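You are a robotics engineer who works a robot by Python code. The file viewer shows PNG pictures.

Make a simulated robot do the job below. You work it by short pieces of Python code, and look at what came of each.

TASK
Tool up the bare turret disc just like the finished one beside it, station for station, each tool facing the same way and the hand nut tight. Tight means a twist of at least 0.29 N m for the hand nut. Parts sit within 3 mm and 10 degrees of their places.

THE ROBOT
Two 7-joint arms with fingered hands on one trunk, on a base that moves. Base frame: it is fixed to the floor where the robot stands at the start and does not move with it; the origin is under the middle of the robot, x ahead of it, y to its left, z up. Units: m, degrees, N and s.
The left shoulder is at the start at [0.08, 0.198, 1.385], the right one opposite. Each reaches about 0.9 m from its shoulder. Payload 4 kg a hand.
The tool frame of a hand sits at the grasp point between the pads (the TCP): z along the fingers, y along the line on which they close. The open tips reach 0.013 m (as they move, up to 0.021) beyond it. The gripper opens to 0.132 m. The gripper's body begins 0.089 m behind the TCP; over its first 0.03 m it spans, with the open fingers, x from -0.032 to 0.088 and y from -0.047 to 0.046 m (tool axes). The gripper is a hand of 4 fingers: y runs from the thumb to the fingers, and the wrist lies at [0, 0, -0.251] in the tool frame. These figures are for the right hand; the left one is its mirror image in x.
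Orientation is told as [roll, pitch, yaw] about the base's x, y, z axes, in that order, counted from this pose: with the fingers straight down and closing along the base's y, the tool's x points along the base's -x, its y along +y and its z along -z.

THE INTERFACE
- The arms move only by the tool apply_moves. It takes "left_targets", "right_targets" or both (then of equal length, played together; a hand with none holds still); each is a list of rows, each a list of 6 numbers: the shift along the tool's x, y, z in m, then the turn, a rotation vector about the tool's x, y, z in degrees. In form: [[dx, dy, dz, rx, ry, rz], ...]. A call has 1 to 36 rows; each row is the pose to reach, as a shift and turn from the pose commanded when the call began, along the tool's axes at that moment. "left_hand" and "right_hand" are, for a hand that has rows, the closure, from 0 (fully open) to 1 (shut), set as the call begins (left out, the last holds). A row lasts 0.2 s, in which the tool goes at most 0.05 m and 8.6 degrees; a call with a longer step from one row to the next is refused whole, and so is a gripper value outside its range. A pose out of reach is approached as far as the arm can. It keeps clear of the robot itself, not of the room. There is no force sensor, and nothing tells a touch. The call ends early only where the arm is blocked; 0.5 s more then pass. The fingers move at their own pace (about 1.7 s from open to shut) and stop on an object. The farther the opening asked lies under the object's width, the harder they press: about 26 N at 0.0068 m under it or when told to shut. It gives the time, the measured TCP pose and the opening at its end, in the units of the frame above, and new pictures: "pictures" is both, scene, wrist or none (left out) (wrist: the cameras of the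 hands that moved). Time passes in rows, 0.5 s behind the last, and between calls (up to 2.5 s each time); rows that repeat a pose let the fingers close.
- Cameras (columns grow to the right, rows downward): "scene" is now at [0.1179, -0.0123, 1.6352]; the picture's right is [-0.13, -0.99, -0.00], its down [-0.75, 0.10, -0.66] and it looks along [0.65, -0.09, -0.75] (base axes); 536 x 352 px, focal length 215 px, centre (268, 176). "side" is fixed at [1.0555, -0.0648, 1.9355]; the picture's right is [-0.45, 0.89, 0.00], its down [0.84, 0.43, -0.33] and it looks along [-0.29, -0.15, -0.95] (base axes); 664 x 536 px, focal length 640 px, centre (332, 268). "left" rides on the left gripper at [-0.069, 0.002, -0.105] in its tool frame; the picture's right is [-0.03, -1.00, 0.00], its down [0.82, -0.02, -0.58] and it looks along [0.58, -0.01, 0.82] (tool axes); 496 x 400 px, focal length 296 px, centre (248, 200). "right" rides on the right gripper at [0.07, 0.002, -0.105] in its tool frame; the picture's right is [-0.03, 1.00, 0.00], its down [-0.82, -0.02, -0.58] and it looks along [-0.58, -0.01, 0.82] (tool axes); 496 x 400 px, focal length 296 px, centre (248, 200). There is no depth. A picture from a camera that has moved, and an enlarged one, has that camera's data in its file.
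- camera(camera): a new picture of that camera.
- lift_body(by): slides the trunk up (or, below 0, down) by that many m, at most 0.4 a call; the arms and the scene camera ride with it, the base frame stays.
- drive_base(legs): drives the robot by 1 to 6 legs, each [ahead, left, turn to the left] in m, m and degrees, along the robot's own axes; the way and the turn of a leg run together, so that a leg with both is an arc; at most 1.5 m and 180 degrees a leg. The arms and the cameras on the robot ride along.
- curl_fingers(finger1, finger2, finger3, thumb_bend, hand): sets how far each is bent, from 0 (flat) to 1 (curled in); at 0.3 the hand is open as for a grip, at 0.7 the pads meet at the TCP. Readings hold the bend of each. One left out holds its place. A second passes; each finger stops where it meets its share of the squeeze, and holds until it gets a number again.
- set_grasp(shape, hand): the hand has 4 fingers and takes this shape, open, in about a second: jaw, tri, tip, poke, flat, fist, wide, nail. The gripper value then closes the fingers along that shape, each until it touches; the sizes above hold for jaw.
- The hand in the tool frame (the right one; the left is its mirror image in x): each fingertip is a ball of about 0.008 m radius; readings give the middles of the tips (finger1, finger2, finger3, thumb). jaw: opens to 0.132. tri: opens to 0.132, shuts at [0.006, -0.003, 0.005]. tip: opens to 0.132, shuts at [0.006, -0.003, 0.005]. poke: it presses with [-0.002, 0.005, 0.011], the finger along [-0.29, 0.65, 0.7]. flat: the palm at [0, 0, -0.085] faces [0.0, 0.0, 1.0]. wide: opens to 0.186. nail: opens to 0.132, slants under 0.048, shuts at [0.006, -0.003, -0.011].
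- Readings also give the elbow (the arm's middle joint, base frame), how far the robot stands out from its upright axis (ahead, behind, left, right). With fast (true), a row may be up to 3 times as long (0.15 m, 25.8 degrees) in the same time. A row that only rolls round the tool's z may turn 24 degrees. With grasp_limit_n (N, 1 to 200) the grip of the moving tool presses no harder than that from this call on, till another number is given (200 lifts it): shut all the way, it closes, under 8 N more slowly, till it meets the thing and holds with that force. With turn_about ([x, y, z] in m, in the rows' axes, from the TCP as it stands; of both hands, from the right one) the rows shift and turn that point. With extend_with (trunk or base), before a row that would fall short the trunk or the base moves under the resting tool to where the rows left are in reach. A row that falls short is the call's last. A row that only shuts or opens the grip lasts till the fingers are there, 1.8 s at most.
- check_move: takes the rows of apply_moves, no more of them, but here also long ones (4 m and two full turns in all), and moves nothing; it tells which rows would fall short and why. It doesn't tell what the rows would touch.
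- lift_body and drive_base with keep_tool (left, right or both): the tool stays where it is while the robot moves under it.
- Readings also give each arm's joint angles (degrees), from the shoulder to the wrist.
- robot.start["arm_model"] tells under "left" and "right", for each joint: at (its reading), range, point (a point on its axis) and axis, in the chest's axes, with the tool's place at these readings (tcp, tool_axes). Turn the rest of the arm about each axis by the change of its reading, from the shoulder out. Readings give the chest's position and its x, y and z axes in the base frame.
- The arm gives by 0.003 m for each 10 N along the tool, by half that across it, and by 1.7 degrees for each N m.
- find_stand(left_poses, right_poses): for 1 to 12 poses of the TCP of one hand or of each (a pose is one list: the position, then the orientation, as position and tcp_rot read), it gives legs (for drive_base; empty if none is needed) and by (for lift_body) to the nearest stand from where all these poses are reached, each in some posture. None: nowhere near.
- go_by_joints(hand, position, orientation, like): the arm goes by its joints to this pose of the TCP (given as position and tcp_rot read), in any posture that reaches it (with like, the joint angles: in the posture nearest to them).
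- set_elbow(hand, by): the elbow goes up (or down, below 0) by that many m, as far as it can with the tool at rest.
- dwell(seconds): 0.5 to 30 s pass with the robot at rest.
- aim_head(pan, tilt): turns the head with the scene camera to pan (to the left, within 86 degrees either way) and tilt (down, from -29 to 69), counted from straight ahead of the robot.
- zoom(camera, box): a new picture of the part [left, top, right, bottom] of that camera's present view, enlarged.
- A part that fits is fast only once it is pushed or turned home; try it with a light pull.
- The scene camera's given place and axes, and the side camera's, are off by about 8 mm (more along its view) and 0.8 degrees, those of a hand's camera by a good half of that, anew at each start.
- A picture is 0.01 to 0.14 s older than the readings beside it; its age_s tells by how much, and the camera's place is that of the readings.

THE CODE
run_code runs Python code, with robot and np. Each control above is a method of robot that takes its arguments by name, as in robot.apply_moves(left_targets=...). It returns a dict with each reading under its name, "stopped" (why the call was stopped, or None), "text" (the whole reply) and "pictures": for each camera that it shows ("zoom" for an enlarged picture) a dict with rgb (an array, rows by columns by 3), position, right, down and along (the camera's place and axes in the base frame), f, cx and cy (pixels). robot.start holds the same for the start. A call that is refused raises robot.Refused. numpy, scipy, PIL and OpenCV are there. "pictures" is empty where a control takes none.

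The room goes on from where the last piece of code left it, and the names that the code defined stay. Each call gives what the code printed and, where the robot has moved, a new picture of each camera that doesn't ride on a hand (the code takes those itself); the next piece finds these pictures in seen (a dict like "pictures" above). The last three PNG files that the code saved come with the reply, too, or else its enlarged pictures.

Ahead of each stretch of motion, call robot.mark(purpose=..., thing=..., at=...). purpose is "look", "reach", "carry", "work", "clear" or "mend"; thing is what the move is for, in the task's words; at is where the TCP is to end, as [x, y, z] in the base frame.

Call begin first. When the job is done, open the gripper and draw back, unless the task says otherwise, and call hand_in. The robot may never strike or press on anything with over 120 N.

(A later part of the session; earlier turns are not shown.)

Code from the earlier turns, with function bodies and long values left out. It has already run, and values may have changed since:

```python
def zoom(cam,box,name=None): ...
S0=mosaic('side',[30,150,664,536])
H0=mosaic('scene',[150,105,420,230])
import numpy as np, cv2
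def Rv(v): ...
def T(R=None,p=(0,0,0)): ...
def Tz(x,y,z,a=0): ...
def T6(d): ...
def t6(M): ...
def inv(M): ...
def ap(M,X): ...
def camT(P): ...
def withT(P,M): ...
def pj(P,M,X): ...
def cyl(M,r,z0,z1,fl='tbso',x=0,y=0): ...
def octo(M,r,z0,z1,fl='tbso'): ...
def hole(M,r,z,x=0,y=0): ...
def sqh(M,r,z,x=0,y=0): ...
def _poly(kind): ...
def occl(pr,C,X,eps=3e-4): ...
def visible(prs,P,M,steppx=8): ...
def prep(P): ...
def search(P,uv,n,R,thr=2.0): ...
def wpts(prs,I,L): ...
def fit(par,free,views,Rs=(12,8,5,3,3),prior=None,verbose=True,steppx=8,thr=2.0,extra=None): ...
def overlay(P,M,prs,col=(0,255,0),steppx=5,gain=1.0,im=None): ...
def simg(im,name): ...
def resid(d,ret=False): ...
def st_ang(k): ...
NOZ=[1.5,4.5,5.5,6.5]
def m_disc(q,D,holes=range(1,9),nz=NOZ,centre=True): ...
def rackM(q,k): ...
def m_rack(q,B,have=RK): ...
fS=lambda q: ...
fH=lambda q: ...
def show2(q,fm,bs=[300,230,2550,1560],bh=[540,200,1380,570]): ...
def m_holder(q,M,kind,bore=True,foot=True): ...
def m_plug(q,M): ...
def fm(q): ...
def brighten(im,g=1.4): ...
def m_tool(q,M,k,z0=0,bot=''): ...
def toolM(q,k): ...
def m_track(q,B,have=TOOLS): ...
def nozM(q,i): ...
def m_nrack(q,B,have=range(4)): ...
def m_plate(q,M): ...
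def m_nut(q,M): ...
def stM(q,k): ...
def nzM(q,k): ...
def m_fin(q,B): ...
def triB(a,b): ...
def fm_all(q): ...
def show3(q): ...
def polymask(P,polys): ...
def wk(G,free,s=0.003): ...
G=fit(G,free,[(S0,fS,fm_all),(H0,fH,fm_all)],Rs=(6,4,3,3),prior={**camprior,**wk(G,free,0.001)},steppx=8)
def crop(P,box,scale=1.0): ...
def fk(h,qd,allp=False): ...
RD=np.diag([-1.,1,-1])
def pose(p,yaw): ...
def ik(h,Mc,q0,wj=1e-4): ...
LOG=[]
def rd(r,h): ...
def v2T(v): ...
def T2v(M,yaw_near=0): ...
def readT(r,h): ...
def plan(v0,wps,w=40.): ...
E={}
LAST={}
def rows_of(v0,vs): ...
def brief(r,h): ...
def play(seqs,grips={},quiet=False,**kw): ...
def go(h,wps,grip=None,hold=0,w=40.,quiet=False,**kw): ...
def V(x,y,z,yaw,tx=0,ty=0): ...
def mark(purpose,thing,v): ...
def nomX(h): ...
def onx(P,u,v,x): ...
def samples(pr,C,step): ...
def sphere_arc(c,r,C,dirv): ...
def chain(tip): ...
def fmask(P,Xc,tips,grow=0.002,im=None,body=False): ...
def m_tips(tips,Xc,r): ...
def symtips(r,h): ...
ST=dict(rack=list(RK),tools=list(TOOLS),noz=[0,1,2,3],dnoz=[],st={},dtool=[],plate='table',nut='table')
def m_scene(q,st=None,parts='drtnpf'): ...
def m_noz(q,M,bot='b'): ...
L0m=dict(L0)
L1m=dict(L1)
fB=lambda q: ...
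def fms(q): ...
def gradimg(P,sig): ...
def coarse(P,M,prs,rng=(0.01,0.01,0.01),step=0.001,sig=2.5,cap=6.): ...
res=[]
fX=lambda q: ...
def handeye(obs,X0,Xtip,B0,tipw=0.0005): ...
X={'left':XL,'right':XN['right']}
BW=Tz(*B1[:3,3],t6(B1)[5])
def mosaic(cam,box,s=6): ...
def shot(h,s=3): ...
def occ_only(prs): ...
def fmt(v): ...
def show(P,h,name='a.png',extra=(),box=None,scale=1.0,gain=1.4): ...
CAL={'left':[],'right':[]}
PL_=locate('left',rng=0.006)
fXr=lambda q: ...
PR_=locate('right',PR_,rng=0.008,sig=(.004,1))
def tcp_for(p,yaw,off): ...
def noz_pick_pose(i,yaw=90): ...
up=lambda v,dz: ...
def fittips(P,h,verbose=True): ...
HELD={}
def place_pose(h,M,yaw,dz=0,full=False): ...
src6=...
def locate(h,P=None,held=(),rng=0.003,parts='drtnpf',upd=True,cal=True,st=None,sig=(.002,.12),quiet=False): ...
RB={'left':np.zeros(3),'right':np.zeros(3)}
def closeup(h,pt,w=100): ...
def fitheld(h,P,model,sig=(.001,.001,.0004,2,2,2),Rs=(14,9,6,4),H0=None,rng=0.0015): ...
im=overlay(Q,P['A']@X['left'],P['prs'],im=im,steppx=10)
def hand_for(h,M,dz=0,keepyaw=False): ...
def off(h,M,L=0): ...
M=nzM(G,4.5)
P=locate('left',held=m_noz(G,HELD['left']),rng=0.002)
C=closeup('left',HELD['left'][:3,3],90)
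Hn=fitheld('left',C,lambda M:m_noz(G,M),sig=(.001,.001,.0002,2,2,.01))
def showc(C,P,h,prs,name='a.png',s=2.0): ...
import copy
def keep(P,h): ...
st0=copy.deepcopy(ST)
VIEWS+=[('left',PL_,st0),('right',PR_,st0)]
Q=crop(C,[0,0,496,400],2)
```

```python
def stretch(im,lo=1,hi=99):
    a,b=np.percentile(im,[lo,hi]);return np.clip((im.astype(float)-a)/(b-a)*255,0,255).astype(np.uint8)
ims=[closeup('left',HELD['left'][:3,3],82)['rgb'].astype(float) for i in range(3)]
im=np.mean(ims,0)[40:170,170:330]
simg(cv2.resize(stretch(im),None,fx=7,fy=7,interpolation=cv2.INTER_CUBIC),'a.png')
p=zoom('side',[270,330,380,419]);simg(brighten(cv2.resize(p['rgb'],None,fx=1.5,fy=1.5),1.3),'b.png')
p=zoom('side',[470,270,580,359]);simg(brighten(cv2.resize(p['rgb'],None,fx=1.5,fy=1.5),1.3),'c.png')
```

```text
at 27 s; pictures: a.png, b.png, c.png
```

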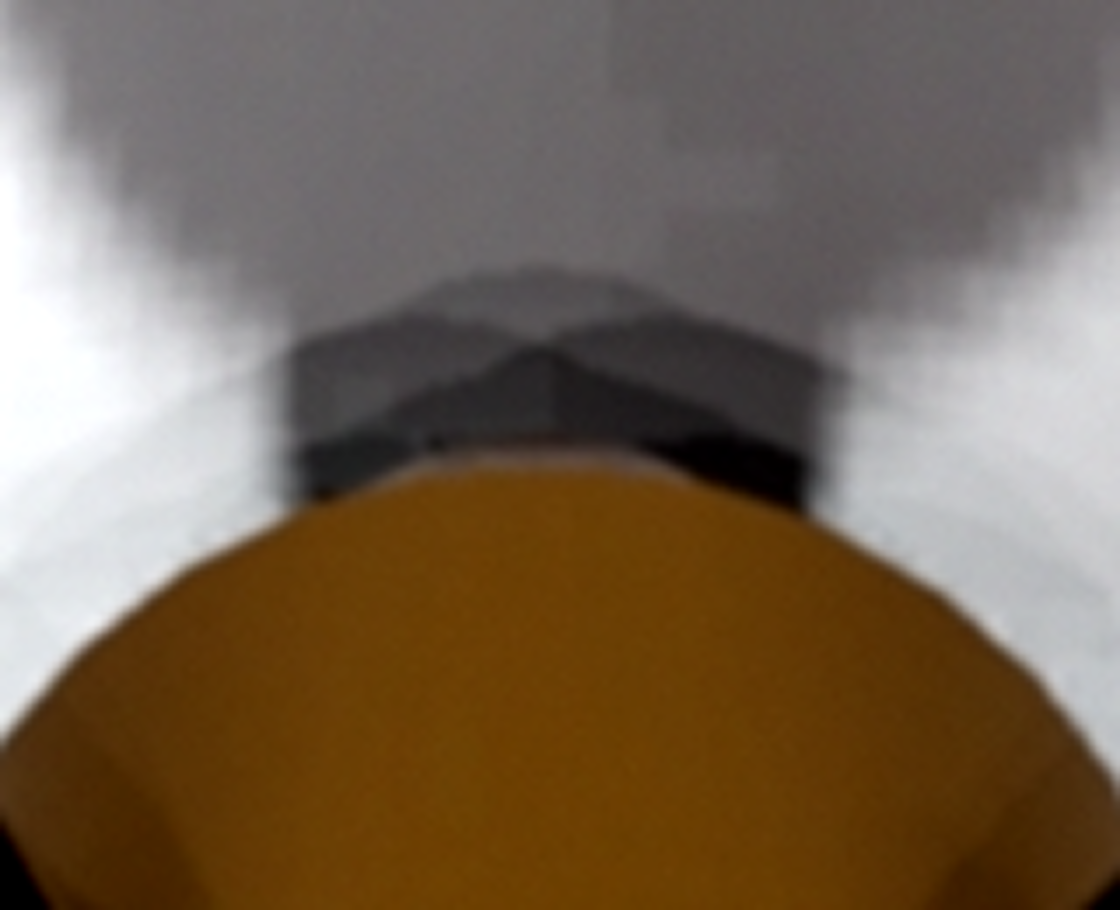

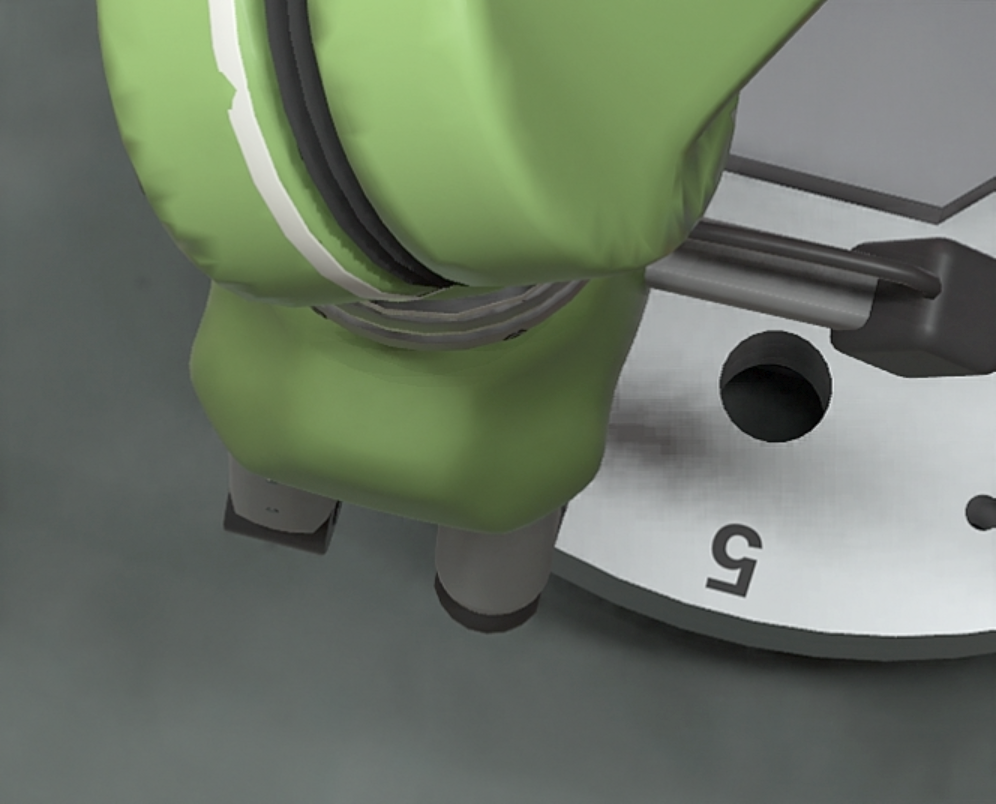

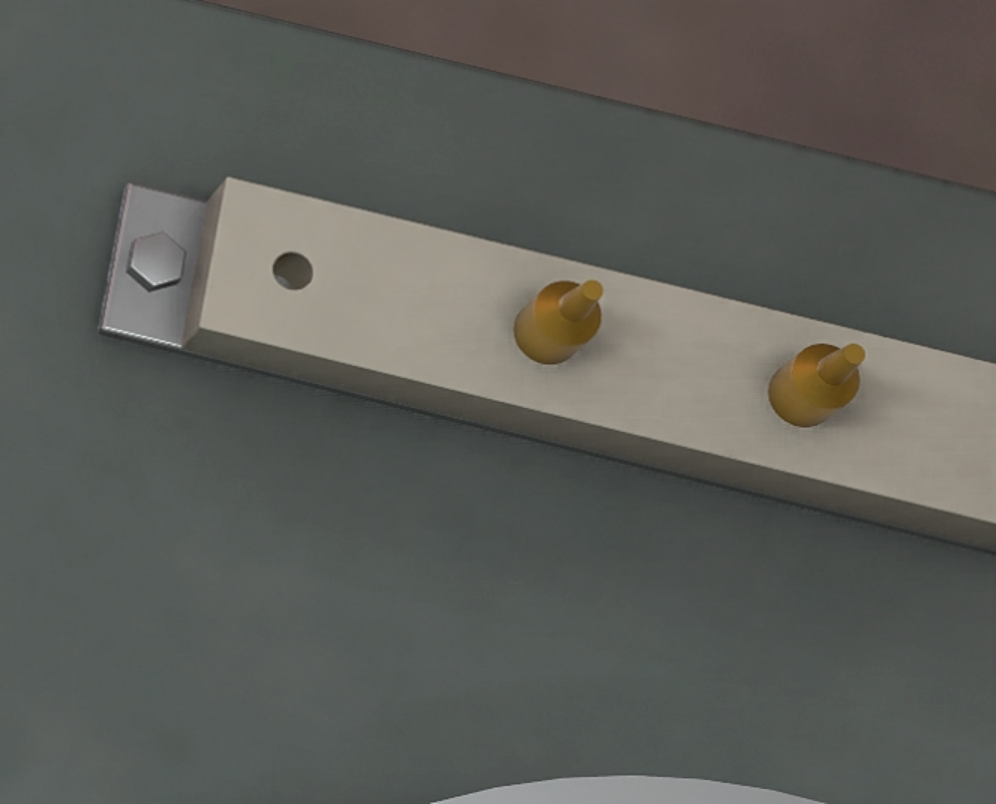

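```python
def shift_to(h,M,dz,L=0,gain=1.0):
    """same orientation; the part's tip over the seat's axis and its base dz over the seat"""
    c=v2T(E[h])@HELD[h];d=ap(c,np.array([0,0,-L]))-M[:3,3];v=E[h].copy();v[:2]-=gain*d[:2];v[2]+=M[2,3]+dz-c[2,3];return v
r=go('left',[(shift_to('left',M,0.0118,0.010),0.006)])
P=locate('left',held=m_noz(G,HELD['left']),rng=0.002,parts='d');keep(P,'left')
C=closeup('left',HELD['left'][:3,3],90)
HELD['left']=fitheld('left',C,lambda M:m_noz(G,M),sig=(.001,.001,.0001,2,2,.01))
off('left',M,0.010)
showc(C,P,'left',m_noz(G,HELD['left']))
```

```text
t=28.0 left read(B) [ 98.9 -59.4  27.9] [ 0.   -0.6  90.14] est [101.1 -58.2  28.1] [-0.06 -0.47 90.17] gap 0.0045 stopped None q [-28.5, 34.1, 10.4, 53.6, 138.6, 120.4, -12.7] chest z 1.4054
matched/of/median px [(164, 171, 0.33)]
left seen [101.1 -58.0 28.7 | 0.01 -0.57 90.09] seen-est [0.1 0.3 0.6 | 0.07 -0.11 -0.08] seen-read [2.2 1.5 0.8 | 0.01 0.03 -0.05] score 0.69/0.33
matched/of/median px [(99, 100, 0.22)]
held [-16.6 0.6 16.2 | -0.39 -0.06 0.13] change [-0.0 0.0 -0.0 | -0.16 -0.01 -0.00]
  part over its seat: xy at tip 0.15 0.31  base z 12.4  tilt -0.18 -0.07 yaw 112.46
at 28 s; pictures: scene, side, a.png
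```

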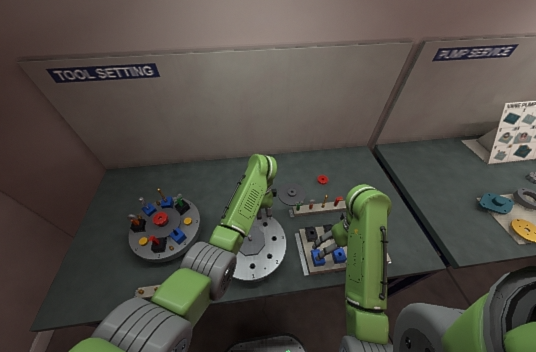

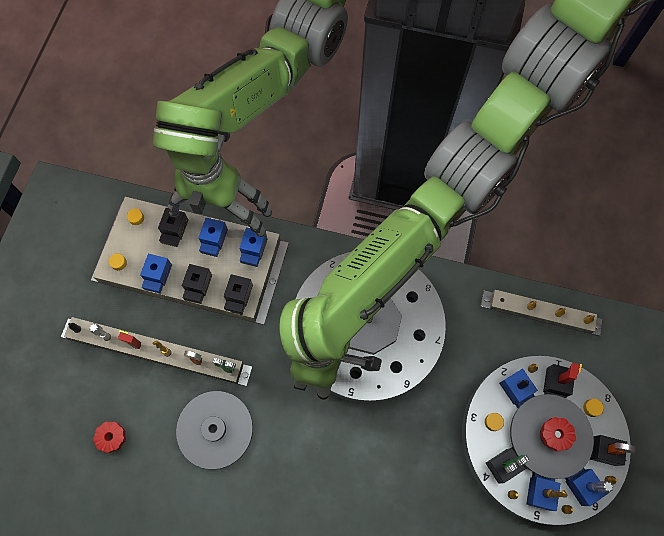

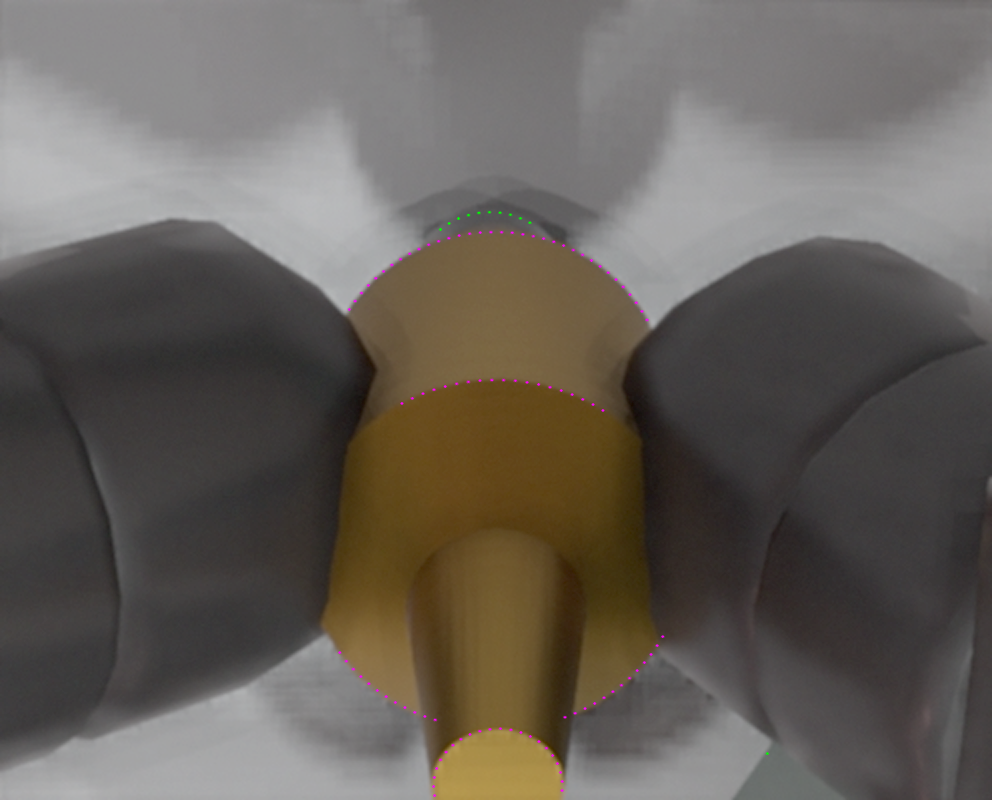

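```python
def check(h,M,model,L,parts='d',sig=(.001,.001,.001,3,3,.01),w=90,pic=True,rng=0.002,pt=None,upd=True):
    P=locate(h,held=model(HELD[h]),rng=rng,parts=parts,quiet=True);keep(P,h)
    C=closeup(h,HELD[h][:3,3] if pt is None else ap(HELD[h],np.array(pt)),w)
    HELD[h]=fitheld(h,C,model,sig=sig);d=off(h,M,L)
    if pic: showc(C,P,h,model(HELD[h]),s=1.6)
    return P,C,d
mn=lambda M:m_noz(G,M)
r=go('left',[(shift_to('left',M,0.007,0.010),0.012)])
P,C,d=check('left',M,mn,0.010)
```

```text
t=29.2 left read(B) [ 98.6 -59.5  23.8] [ 0.   -0.6  90.14] est [101.  -58.3  23.2] [ 0.01 -0.57 90.09] gap 0.0046 stopped None q [-28.6, 34.6, 9.7, 53.0, 139.3, 119.0, -11.8] chest z 1.4055
left seen [100.8 -58.8 24.1 | 0.01 -0.56 90.08] seen-est [-0.2 -0.5 0.9 | -0.00 0.01 -0.01] seen-read [2.2 0.7 0.4 | 0.01 0.04 -0.06] score 0.67/0.31
matched/of/median px [(95, 96, 0.17)]
held [-16.9 0.5 15.8 | 0.18 -1.33 0.14] change [-0.3 -0.0 -0.4 | -0.57 -1.27 -0.00]
  part over its seat: xy at tip -0.09 -0.05  base z 8.3  tilt -0.74 -1.34 yaw 112.45
at 29 s; pictures: scene, side, a.png
```

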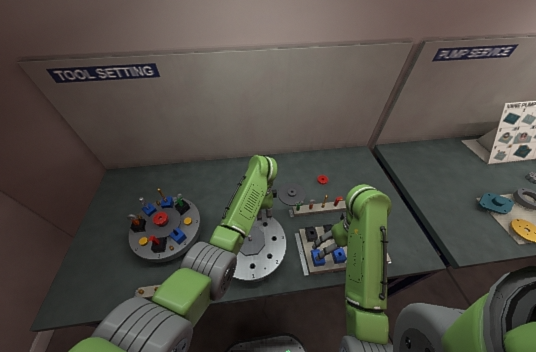

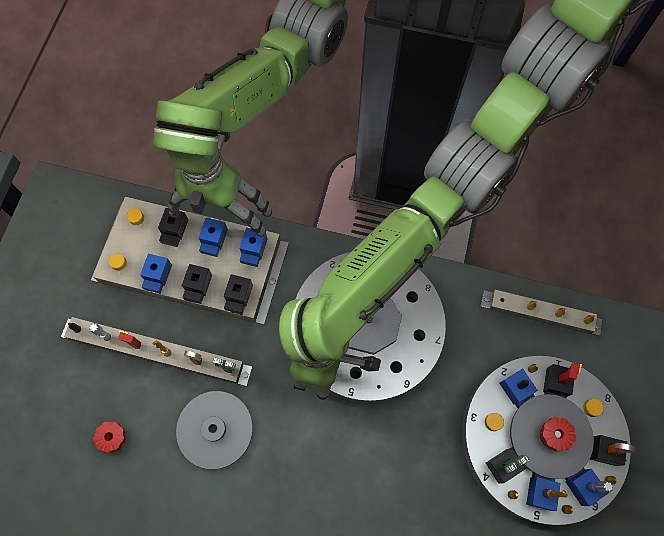

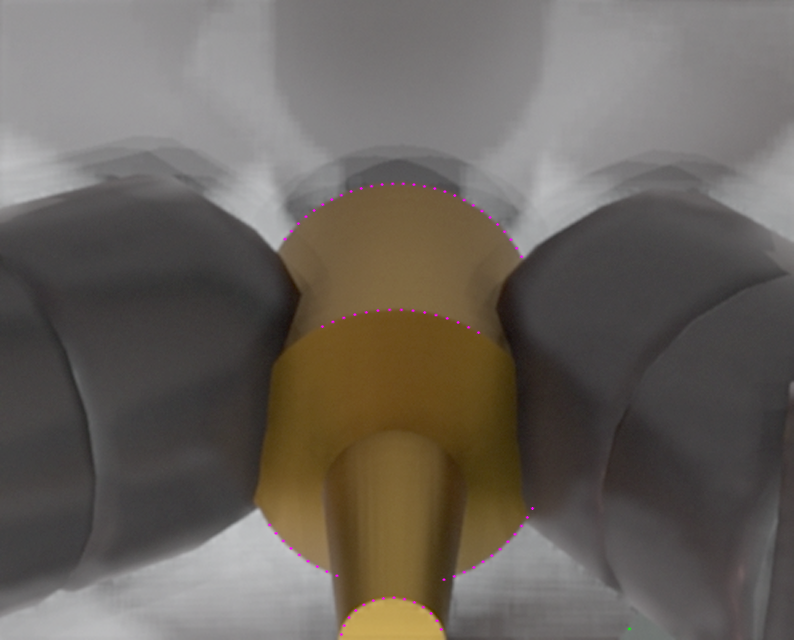

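```python
v=shift_to('left',M,-0.0005,-0.011)
r=go('left',[(v,0.015)])
P,C,d=check('left',M,mn,0.010)
print(r['left_fingertips'])
```

```text
t=30.5 left read(B) [100.1 -61.2  18.3] [ 0.   -0.8  90.14] est [101.1 -58.3  15.3] [ 0.01 -0.56 90.08] gap 0.0048 stopped None q [-28.7, 35.2, 8.7, 52.1, 140.2, 117.3, -10.8] chest z 1.4064
left seen [101.2 -58.9 19.2 | 0.01 -0.78 90.11] seen-est [0.1 -0.6 3.9 | -0.00 -0.22 0.02] seen-read [1.1 2.3 1.0 | 0.01 0.02 -0.03] score 0.56/0.28
matched/of/median px [(96, 97, 0.18)]
held [-16.9 0.9 15.1 | -0.45 -1.67 0.13] change [-0.1 0.4 -0.7 | 0.63 -0.35 0.00]
  part over its seat: xy at tip -0.05 -0.03  base z 4.2  tilt -0.34 -1.68 yaw 112.48
[[-0.018, 0.0118, 0.0054], [0.0181, 0.005, 0.0044], [0.0171, -0.0051, 0.0037], [-0.0194, -0.011, 0.0045]]
at 31 s; pictures: scene, side, a.png
```

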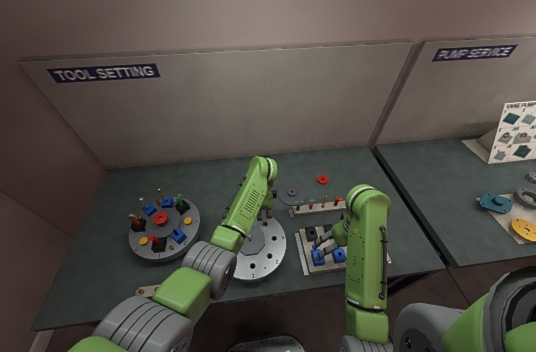

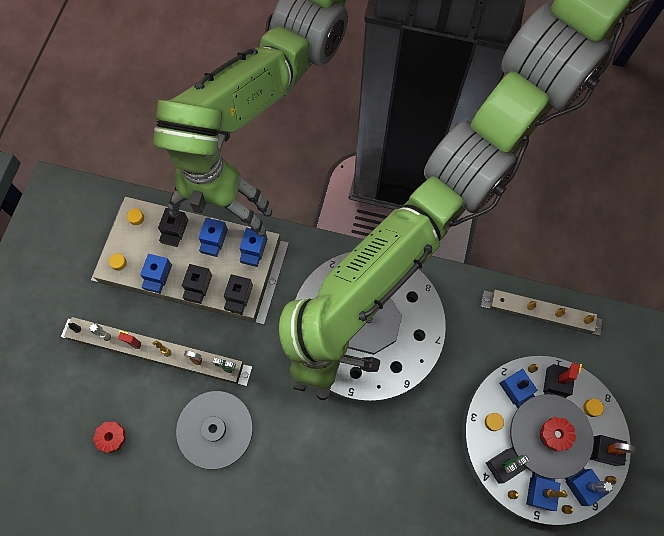

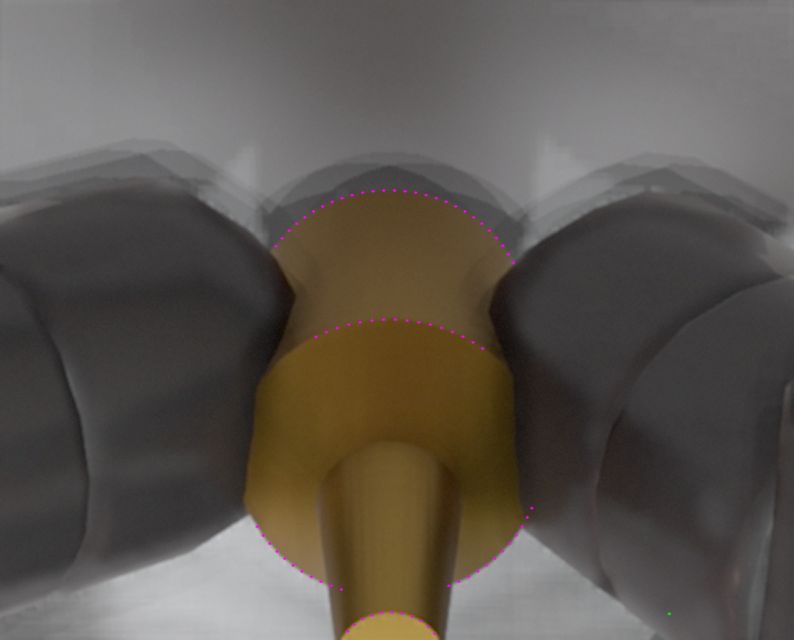

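```python
def m_noz2(M,r,z0,z1,rt,zt): return [cyl(M,r,z0,z1,'tsob'),cyl(M,0.004,z1,z1+0.004,'o'),cyl(M,0.0022,z1,zt-0.001,'o'),cyl(M,rt,zt-0.001,zt,'to')]
Hn1=mosaic('scene',[120,180,220,260]);Hn1['mask']=Hn1['seam']
BG=Tz(*G['D'])
Mh=inv(BW)@camT(Hn1)@T6(G['dH'])
prs=m_fin(G,np.eye(4));d,s,sm=coarse(Hn1,Mh,prs,(0.012,0.012,0.008),0.001,sig=1.5);print(d,s,sm);Mh=T(None,-d)@Mh
q=fit(dict(e=np.zeros(6)),['e'],[(Hn1,lambda q:Mh@T6(q['e']),lambda q:prs)],Rs=(6,4,3),prior={'e':(np.zeros(6),[.005]*3+[.3]*3)});Mh=Mh@T6(q['e'])
Ms=inv(BG)@fS(G)
def mf(q): 
    p=occ_only([x for x in m_fin(dict(G,noz=[1e-4,1e-4,1e-4,0.002]),np.eye(4)) if x[2][0]>0.0045])
    for k in NOZ: p+=m_noz2(Tz(*G['F'])@nzM(G,k),*q['n'])
    return p
q=fit(dict(n=[0.0064,0,0.013,0.002,0.028]),['n'],[(S0,lambda q:Ms,mf),(Hn1,lambda q:Mh,mf)],Rs=(6,4,3,3),steppx=3,prior={'n':([0.0064,0,0.013,0.002,0.028],0.003)});qf=q
simg(overlay(crop(Hn1,[0,0,600,480],2.4),Mh,mf(q),gain=1.3),'a.png')
def mr(q):
    p=[]
    for i in (1,2,3): p+=m_noz2(nozM(G,i),*q['n'])
    return p
q=fit(dict(n=[0.0064,0,0.014,0.002,0.03]),['n'],[(S0,lambda q:Ms,mr),(H0,lambda q:inv(BG)@fH(G),mr),(L0m,lambda q:res[0],mr),(L1m,lambda q:res[1],mr)],Rs=(6,4,3,3),steppx=3,prior={'n':([0.0064,0,0.014,0.002,0.03],0.003)})
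simg(overlay(crop(L0m,[200,150,900,450],2.2),res[0],mr(q),gain=1.3,steppx=10),'b.png')
simg(overlay(crop(S0,[2830,1950,3560,2220],2),Ms,mf(qf),gain=1.3,steppx=8),'c.png')
```

```text
[-0.004  0.002  0.   ] 0.6381353385042875 0.26841562927270535
matched/of/median px [(1049, 1069, 0.3)]
   e [ 0.0031 -0.0018 -0.0003  0.031  -0.2123 -0.2758] +- [0.0006 0.0008 0.0004 0.0483 0.0409 0.0318]
matched/of/median px [(424, 430, 0.1), (171, 171, 0.32)]
   n [0.0065 0.0001 0.0139 0.0019 0.0298] +- [0.     0.0001 0.0001 0.     0.0001]
matched/of/median px [(278, 283, 0.22), (60, 60, 0.19), (265, 284, 0.23), (140, 143, 0.38)]
   n [ 0.0064 -0.0001  0.0139  0.002   0.0298] +- [0.     0.0001 0.0001 0.     0.0001]
at 31 s; pictures: a.png, b.png, c.png
```

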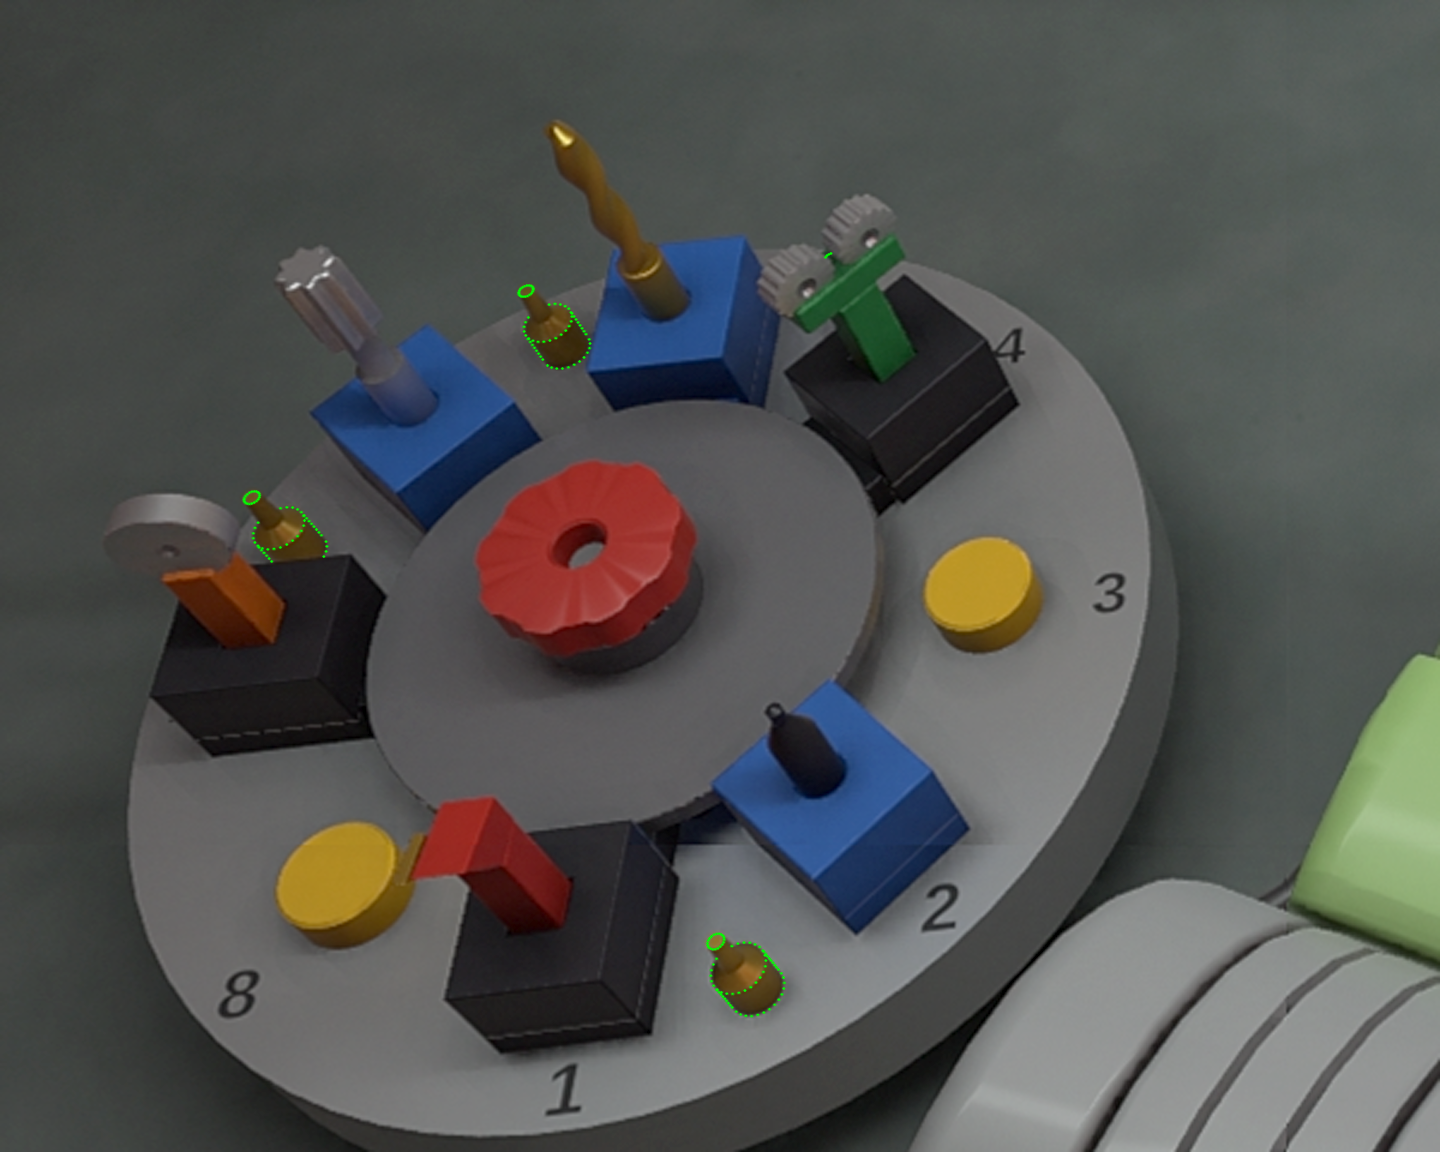

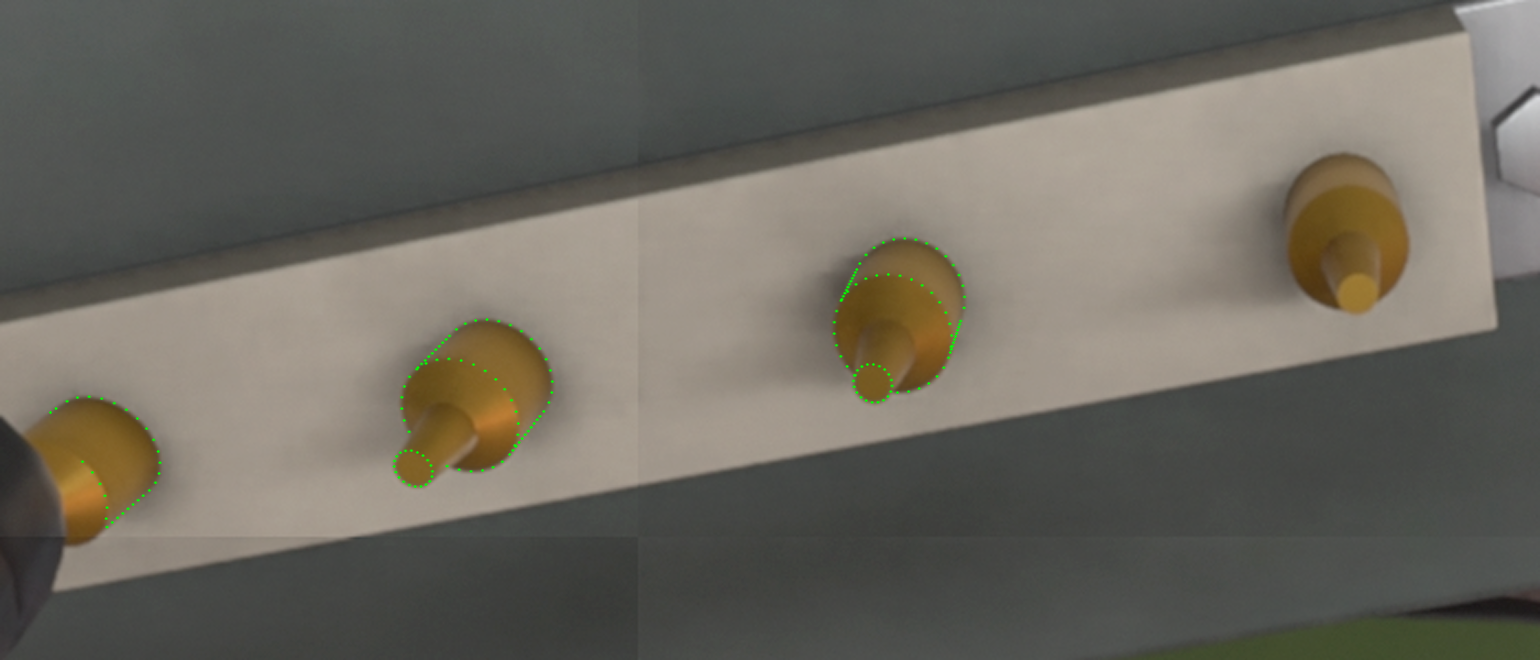

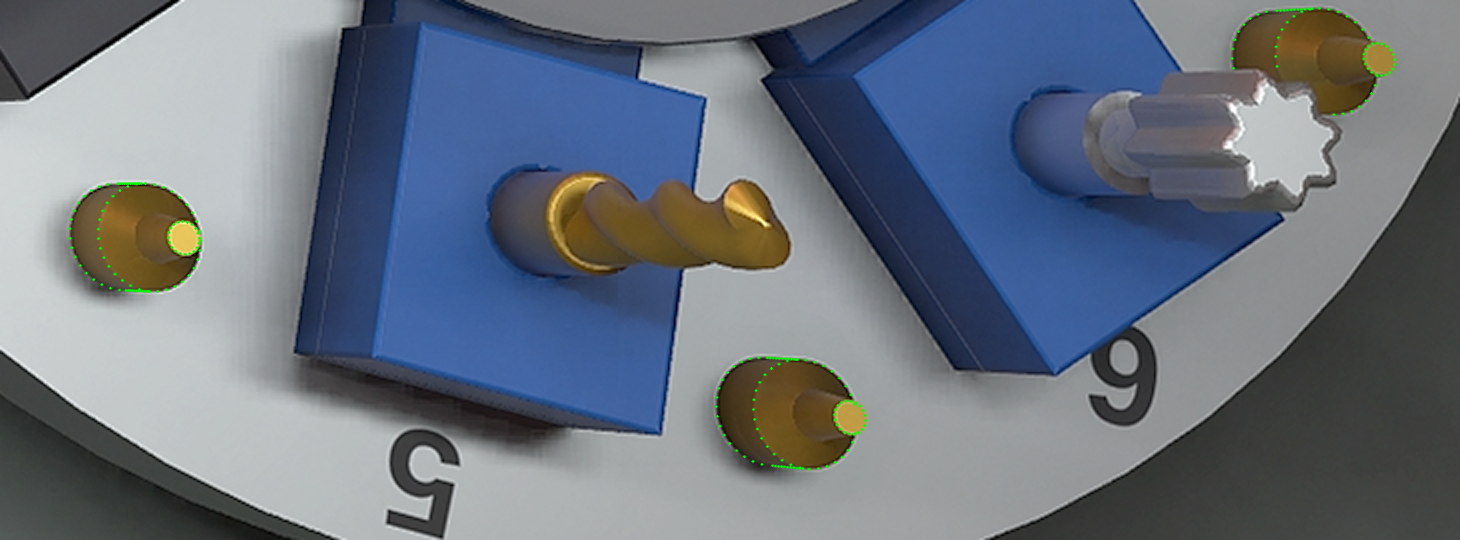

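```python
G['noz']=np.array([0.00645,0.0139,0.00195,0.0298])
mark('work','first coolant nozzle',hand_for('left',M,0,True))
v=E['left'].copy();v[2]-=0.003;v[1]+=0.0005
r=go('left',[(v,0.006)],grip=1.0,hold=1,grasp_limit_n=200)
P,C,d=check('left',M,mn,0.010,rng=0.004)
print(r['left_fingertips'])
```

```text
t=31.8 left read(B) [100.3 -59.8  15.5] [ 0.1  -0.7  90.14] est [101.2 -58.4  16.2] [ 0.01 -0.78 90.11] gap 0.0055 stopped None q [-28.6, 35.3, 8.4, 51.9, 140.6, 116.6, -10.5] chest z 1.4063
left seen [101.4 -58.4 15.2 | 0.11 -0.69 90.12] seen-est [0.2 0.0 -1.0 | 0.11 0.09 0.01] seen-read [1.1 1.4 -0.2 | 0.01 0.01 -0.02] score 0.66/0.23
matched/of/median px [(84, 86, 0.14)]
held [-16.6 1.2 14.5 | 1.00 -0.82 0.15] change [0.3 0.3 -0.5 | -1.45 0.85 0.00]
  part over its seat: xy at tip 0.02 0.09  base z 0.7  tilt -1.69 -0.94 yaw 112.47
[[-0.018, 0.0118, 0.0054], [0.0181, 0.005, 0.0044], [0.0171, -0.0051, 0.0037], [-0.0186, -0.0097, 0.0035]]
at 32 s; pictures: scene, side, a.png
```

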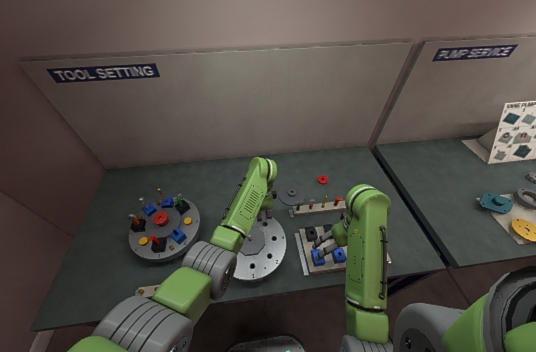

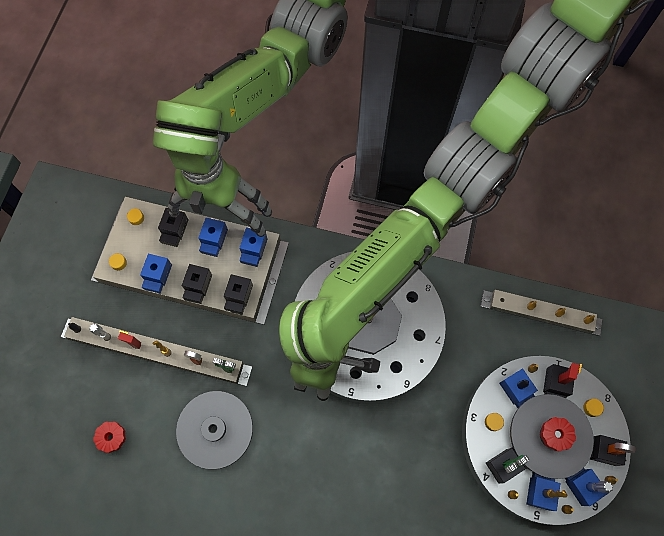

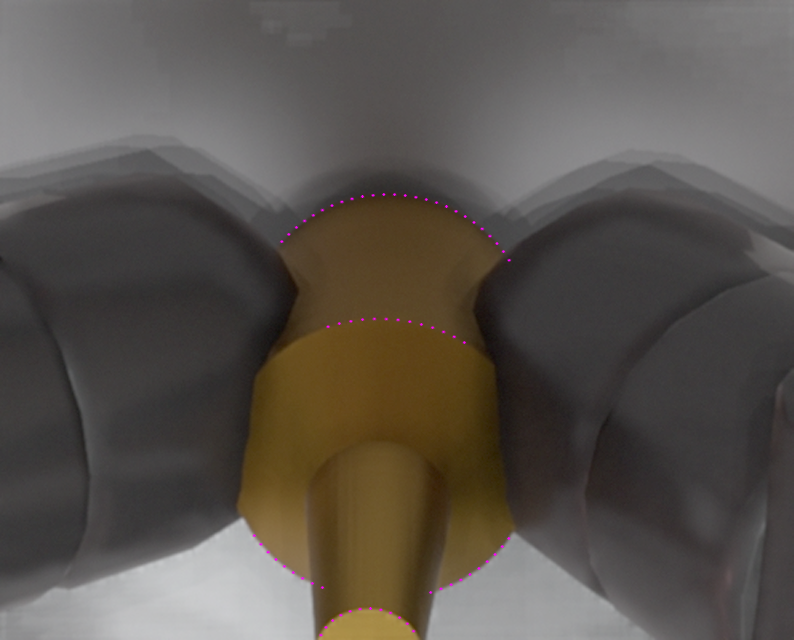

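```python
v=E['left'].copy();v[2]-=0.0015;v[0]-=0.0003
r=go('left',[(v,0.006)])
P,C,d=check('left',M,mn,0.010,rng=0.003,pic=False)
print(r['left_fingertips'])
```

```text
t=32.5 left read(B) [100.3 -59.9  15.4] [ 0.1  -0.7  90.24] est [101.1 -58.4  13.7] [ 0.11 -0.69 90.12] gap 0.0055 stopped None q [-28.6, 35.4, 8.3, 51.8, 140.7, 116.4, -10.3] chest z 1.4064
left seen [101.3 -58.4 15.2 | 0.11 -0.68 90.14] seen-est [0.2 0.0 1.4 | -0.01 0.01 0.02] seen-read [1.0 1.6 -0.2 | 0.00 0.02 -0.09] score 0.65/0.24
matched/of/median px [(86, 89, 0.17)]
held [-16.7 1.1 14.5 | 1.11 -0.83 0.15] change [-0.0 -0.1 -0.0 | -0.11 -0.01 0.00]
  part over its seat: xy at tip 0.02 0.13  base z 0.7  tilt -1.79 -0.94 yaw 112.49
[[-0.018, 0.0118, 0.0054], [0.0181, 0.005, 0.0044], [0.0171, -0.0051, 0.0037], [-0.0186, -0.0097, 0.0035]]
at 33 s; pictures: scene, side, 308_zoom.png, 309_zoom.png, 310_zoom.png
```

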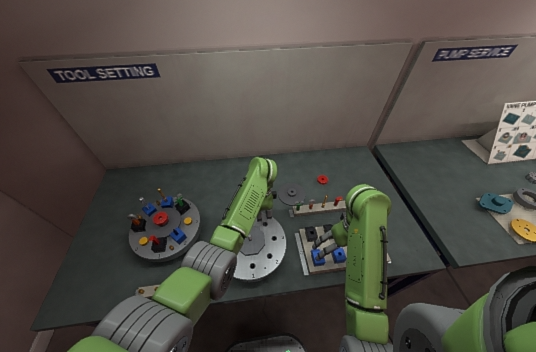

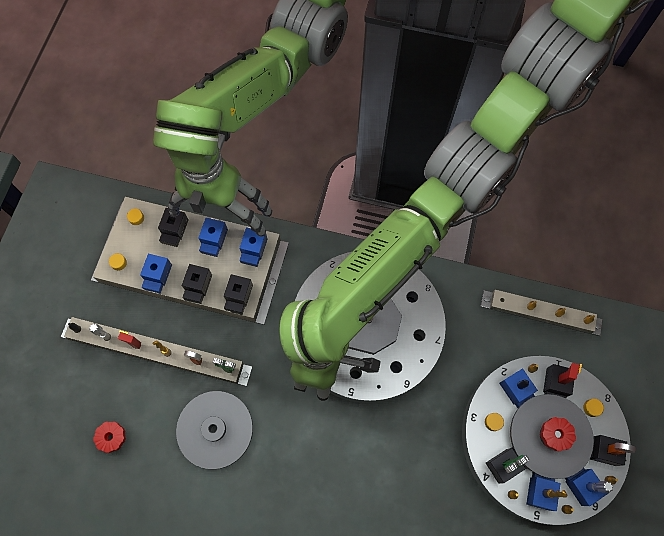

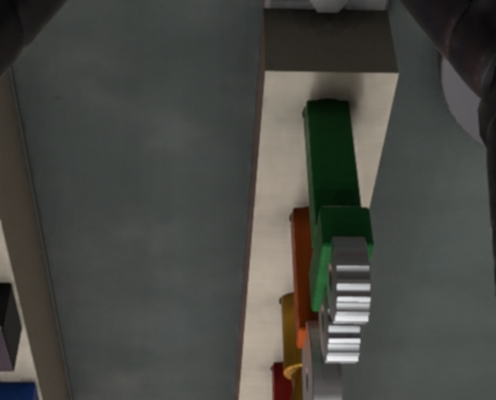

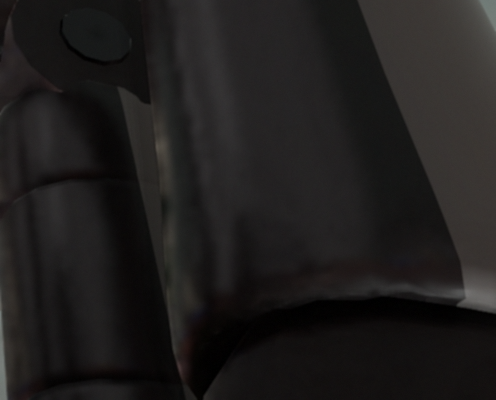

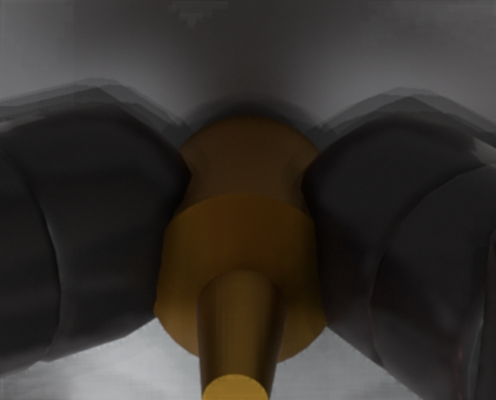

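```python
def release_and(h,unload,grip,wps,thing,nxt=None,dwell=1,w=40.):
    v=up(E[h],unload);mark('clear',thing,v)
    s=np.vstack([v[None]]*(1+dwell))
    play({h:s},{h:grip},quiet=True)
    if nxt: mark(*nxt)
    return go(h,wps(v) if callable(wps) else wps,w=w)
ST['dnoz'].append(4.5)
g=noz_pick_pose(1)
r=release_and('left',0.0052,0.82,lambda v:[(up(v,0.025),0.1),(V(v[0],v[1],0.085,90),0.2,0.03),(V(g[0],g[1],0.085,90),0.24,0.07),(up(g,0.03),0.15),(up(g,0.006),0.06)],'first coolant nozzle',('reach','second coolant nozzle',g))
P=locate('left',rng=0.005);keep(P,'left');show(P,'left',scale=0.7)
def headshot(box=(205,195,300,285)):
    Hh=mosaic('scene',list(box));Hh['mask']=Hh['seam'];return Hh
def fixedviews(parts='d',box=(205,195,300,285),sbox=(280,240,460,410),masks=True):
    Hh=headshot(box);Sv=mosaic('side',list(sbox));Sv['mask']=Sv['seam'];out=[]
    prs=m_scene(G,parts=parts)
    for Pp,M0 in ((Hh,inv(BW)@camT(Hh)@T6(G['dH'])),(Sv,inv(Tz(*G['D']))@camT(Sv)@T6(G['dS']))):
        if Pp is Hh:
            d,s,sm=coarse(Pp,M0,prs,(0.009,0.009,0.006),0.001,sig=1.5);M0=T(None,-d)@M0
        sg=[.004]*3+[.2]*3 if Pp is Hh else [.0002]*3+[.01]*3
        q=fit(dict(e=np.zeros(6)),['e'],[(Pp,lambda q:M0@T6(q['e']),lambda q:prs)],Rs=(5,3,3),prior={'e':(np.zeros(6),sg)},verbose=0.5)
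        out.append((Pp,M0@T6(q['e'])))
    return out
def seat(FV,M,model,others=(),sig=(.001,.001,.003,3,3,5),Rs=(6,4,3,3)):
    oc=occ_only(others)
    q=fit(dict(e=np.zeros(6)),['e'],[(Pp,(lambda Mc:lambda q:Mc)(Mc),lambda q:model(M@T6(q['e']))+oc) for Pp,Mc in FV],Rs=Rs,steppx=3,prior={'e':(np.zeros(6),np.array(sig)/2)},verbose=0.5)
    print('  off its seat by',fmt(q['e']));return q['e']
FV=fixedviews();e=seat(FV,nzM(G,4.5),mn)
def showfv(FV,prs,name='b.png'):
    a=overlay(crop(FV[0][0],[0,0,*FV[0][0]['rgb'].shape[1::-1]],1.5),FV[0][1],prs,gain=1.3,steppx=8);b=FV[1][0];b=crop(b,[0,0,*b['rgb'].shape[1::-1]],a.shape[0]/b['rgb'].shape[0]);b=overlay(b,FV[1][1],prs,gain=1.3,steppx=8)
    n=min(len(a),len(b));simg(np.hstack([a[:n],b[:n]]),name)
showfv(FV,m_scene(G,parts='d'))
```

```text
t=37.8 left read(B) [-111.7  249.5  -24.9] [-0.3  -0.1  89.54] est [-109.8  251.7  -17. ] [ 0.  0. 90.] gap 0.0235 stopped None q [10.5, -28.0, 32.9, 97.8, 134.2, 128.6, -57.0] chest z 1.4069
matched/of/median px [(175, 183, 0.34)]
left seen [-111.1 251.1 -24.5 | -0.39 -0.11 89.60] seen-est [-1.3 -0.6 -7.5 | -0.39 -0.11 -0.40] seen-read [0.6 1.6 0.4 | -0.09 -0.01 0.06] score 0.47/0.21
matched/of/median px [(600, 605, 0.33)]
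matched/of/median px [(889, 902, 0.15)]
matched/of/median px [(60, 60, 0.37), (124, 124, 0.07)]
  off its seat by [-0.1 -0.1 0.4 | 1.30 -1.09 -0.00]
at 38 s; pictures: scene, side, a.png, b.png
```

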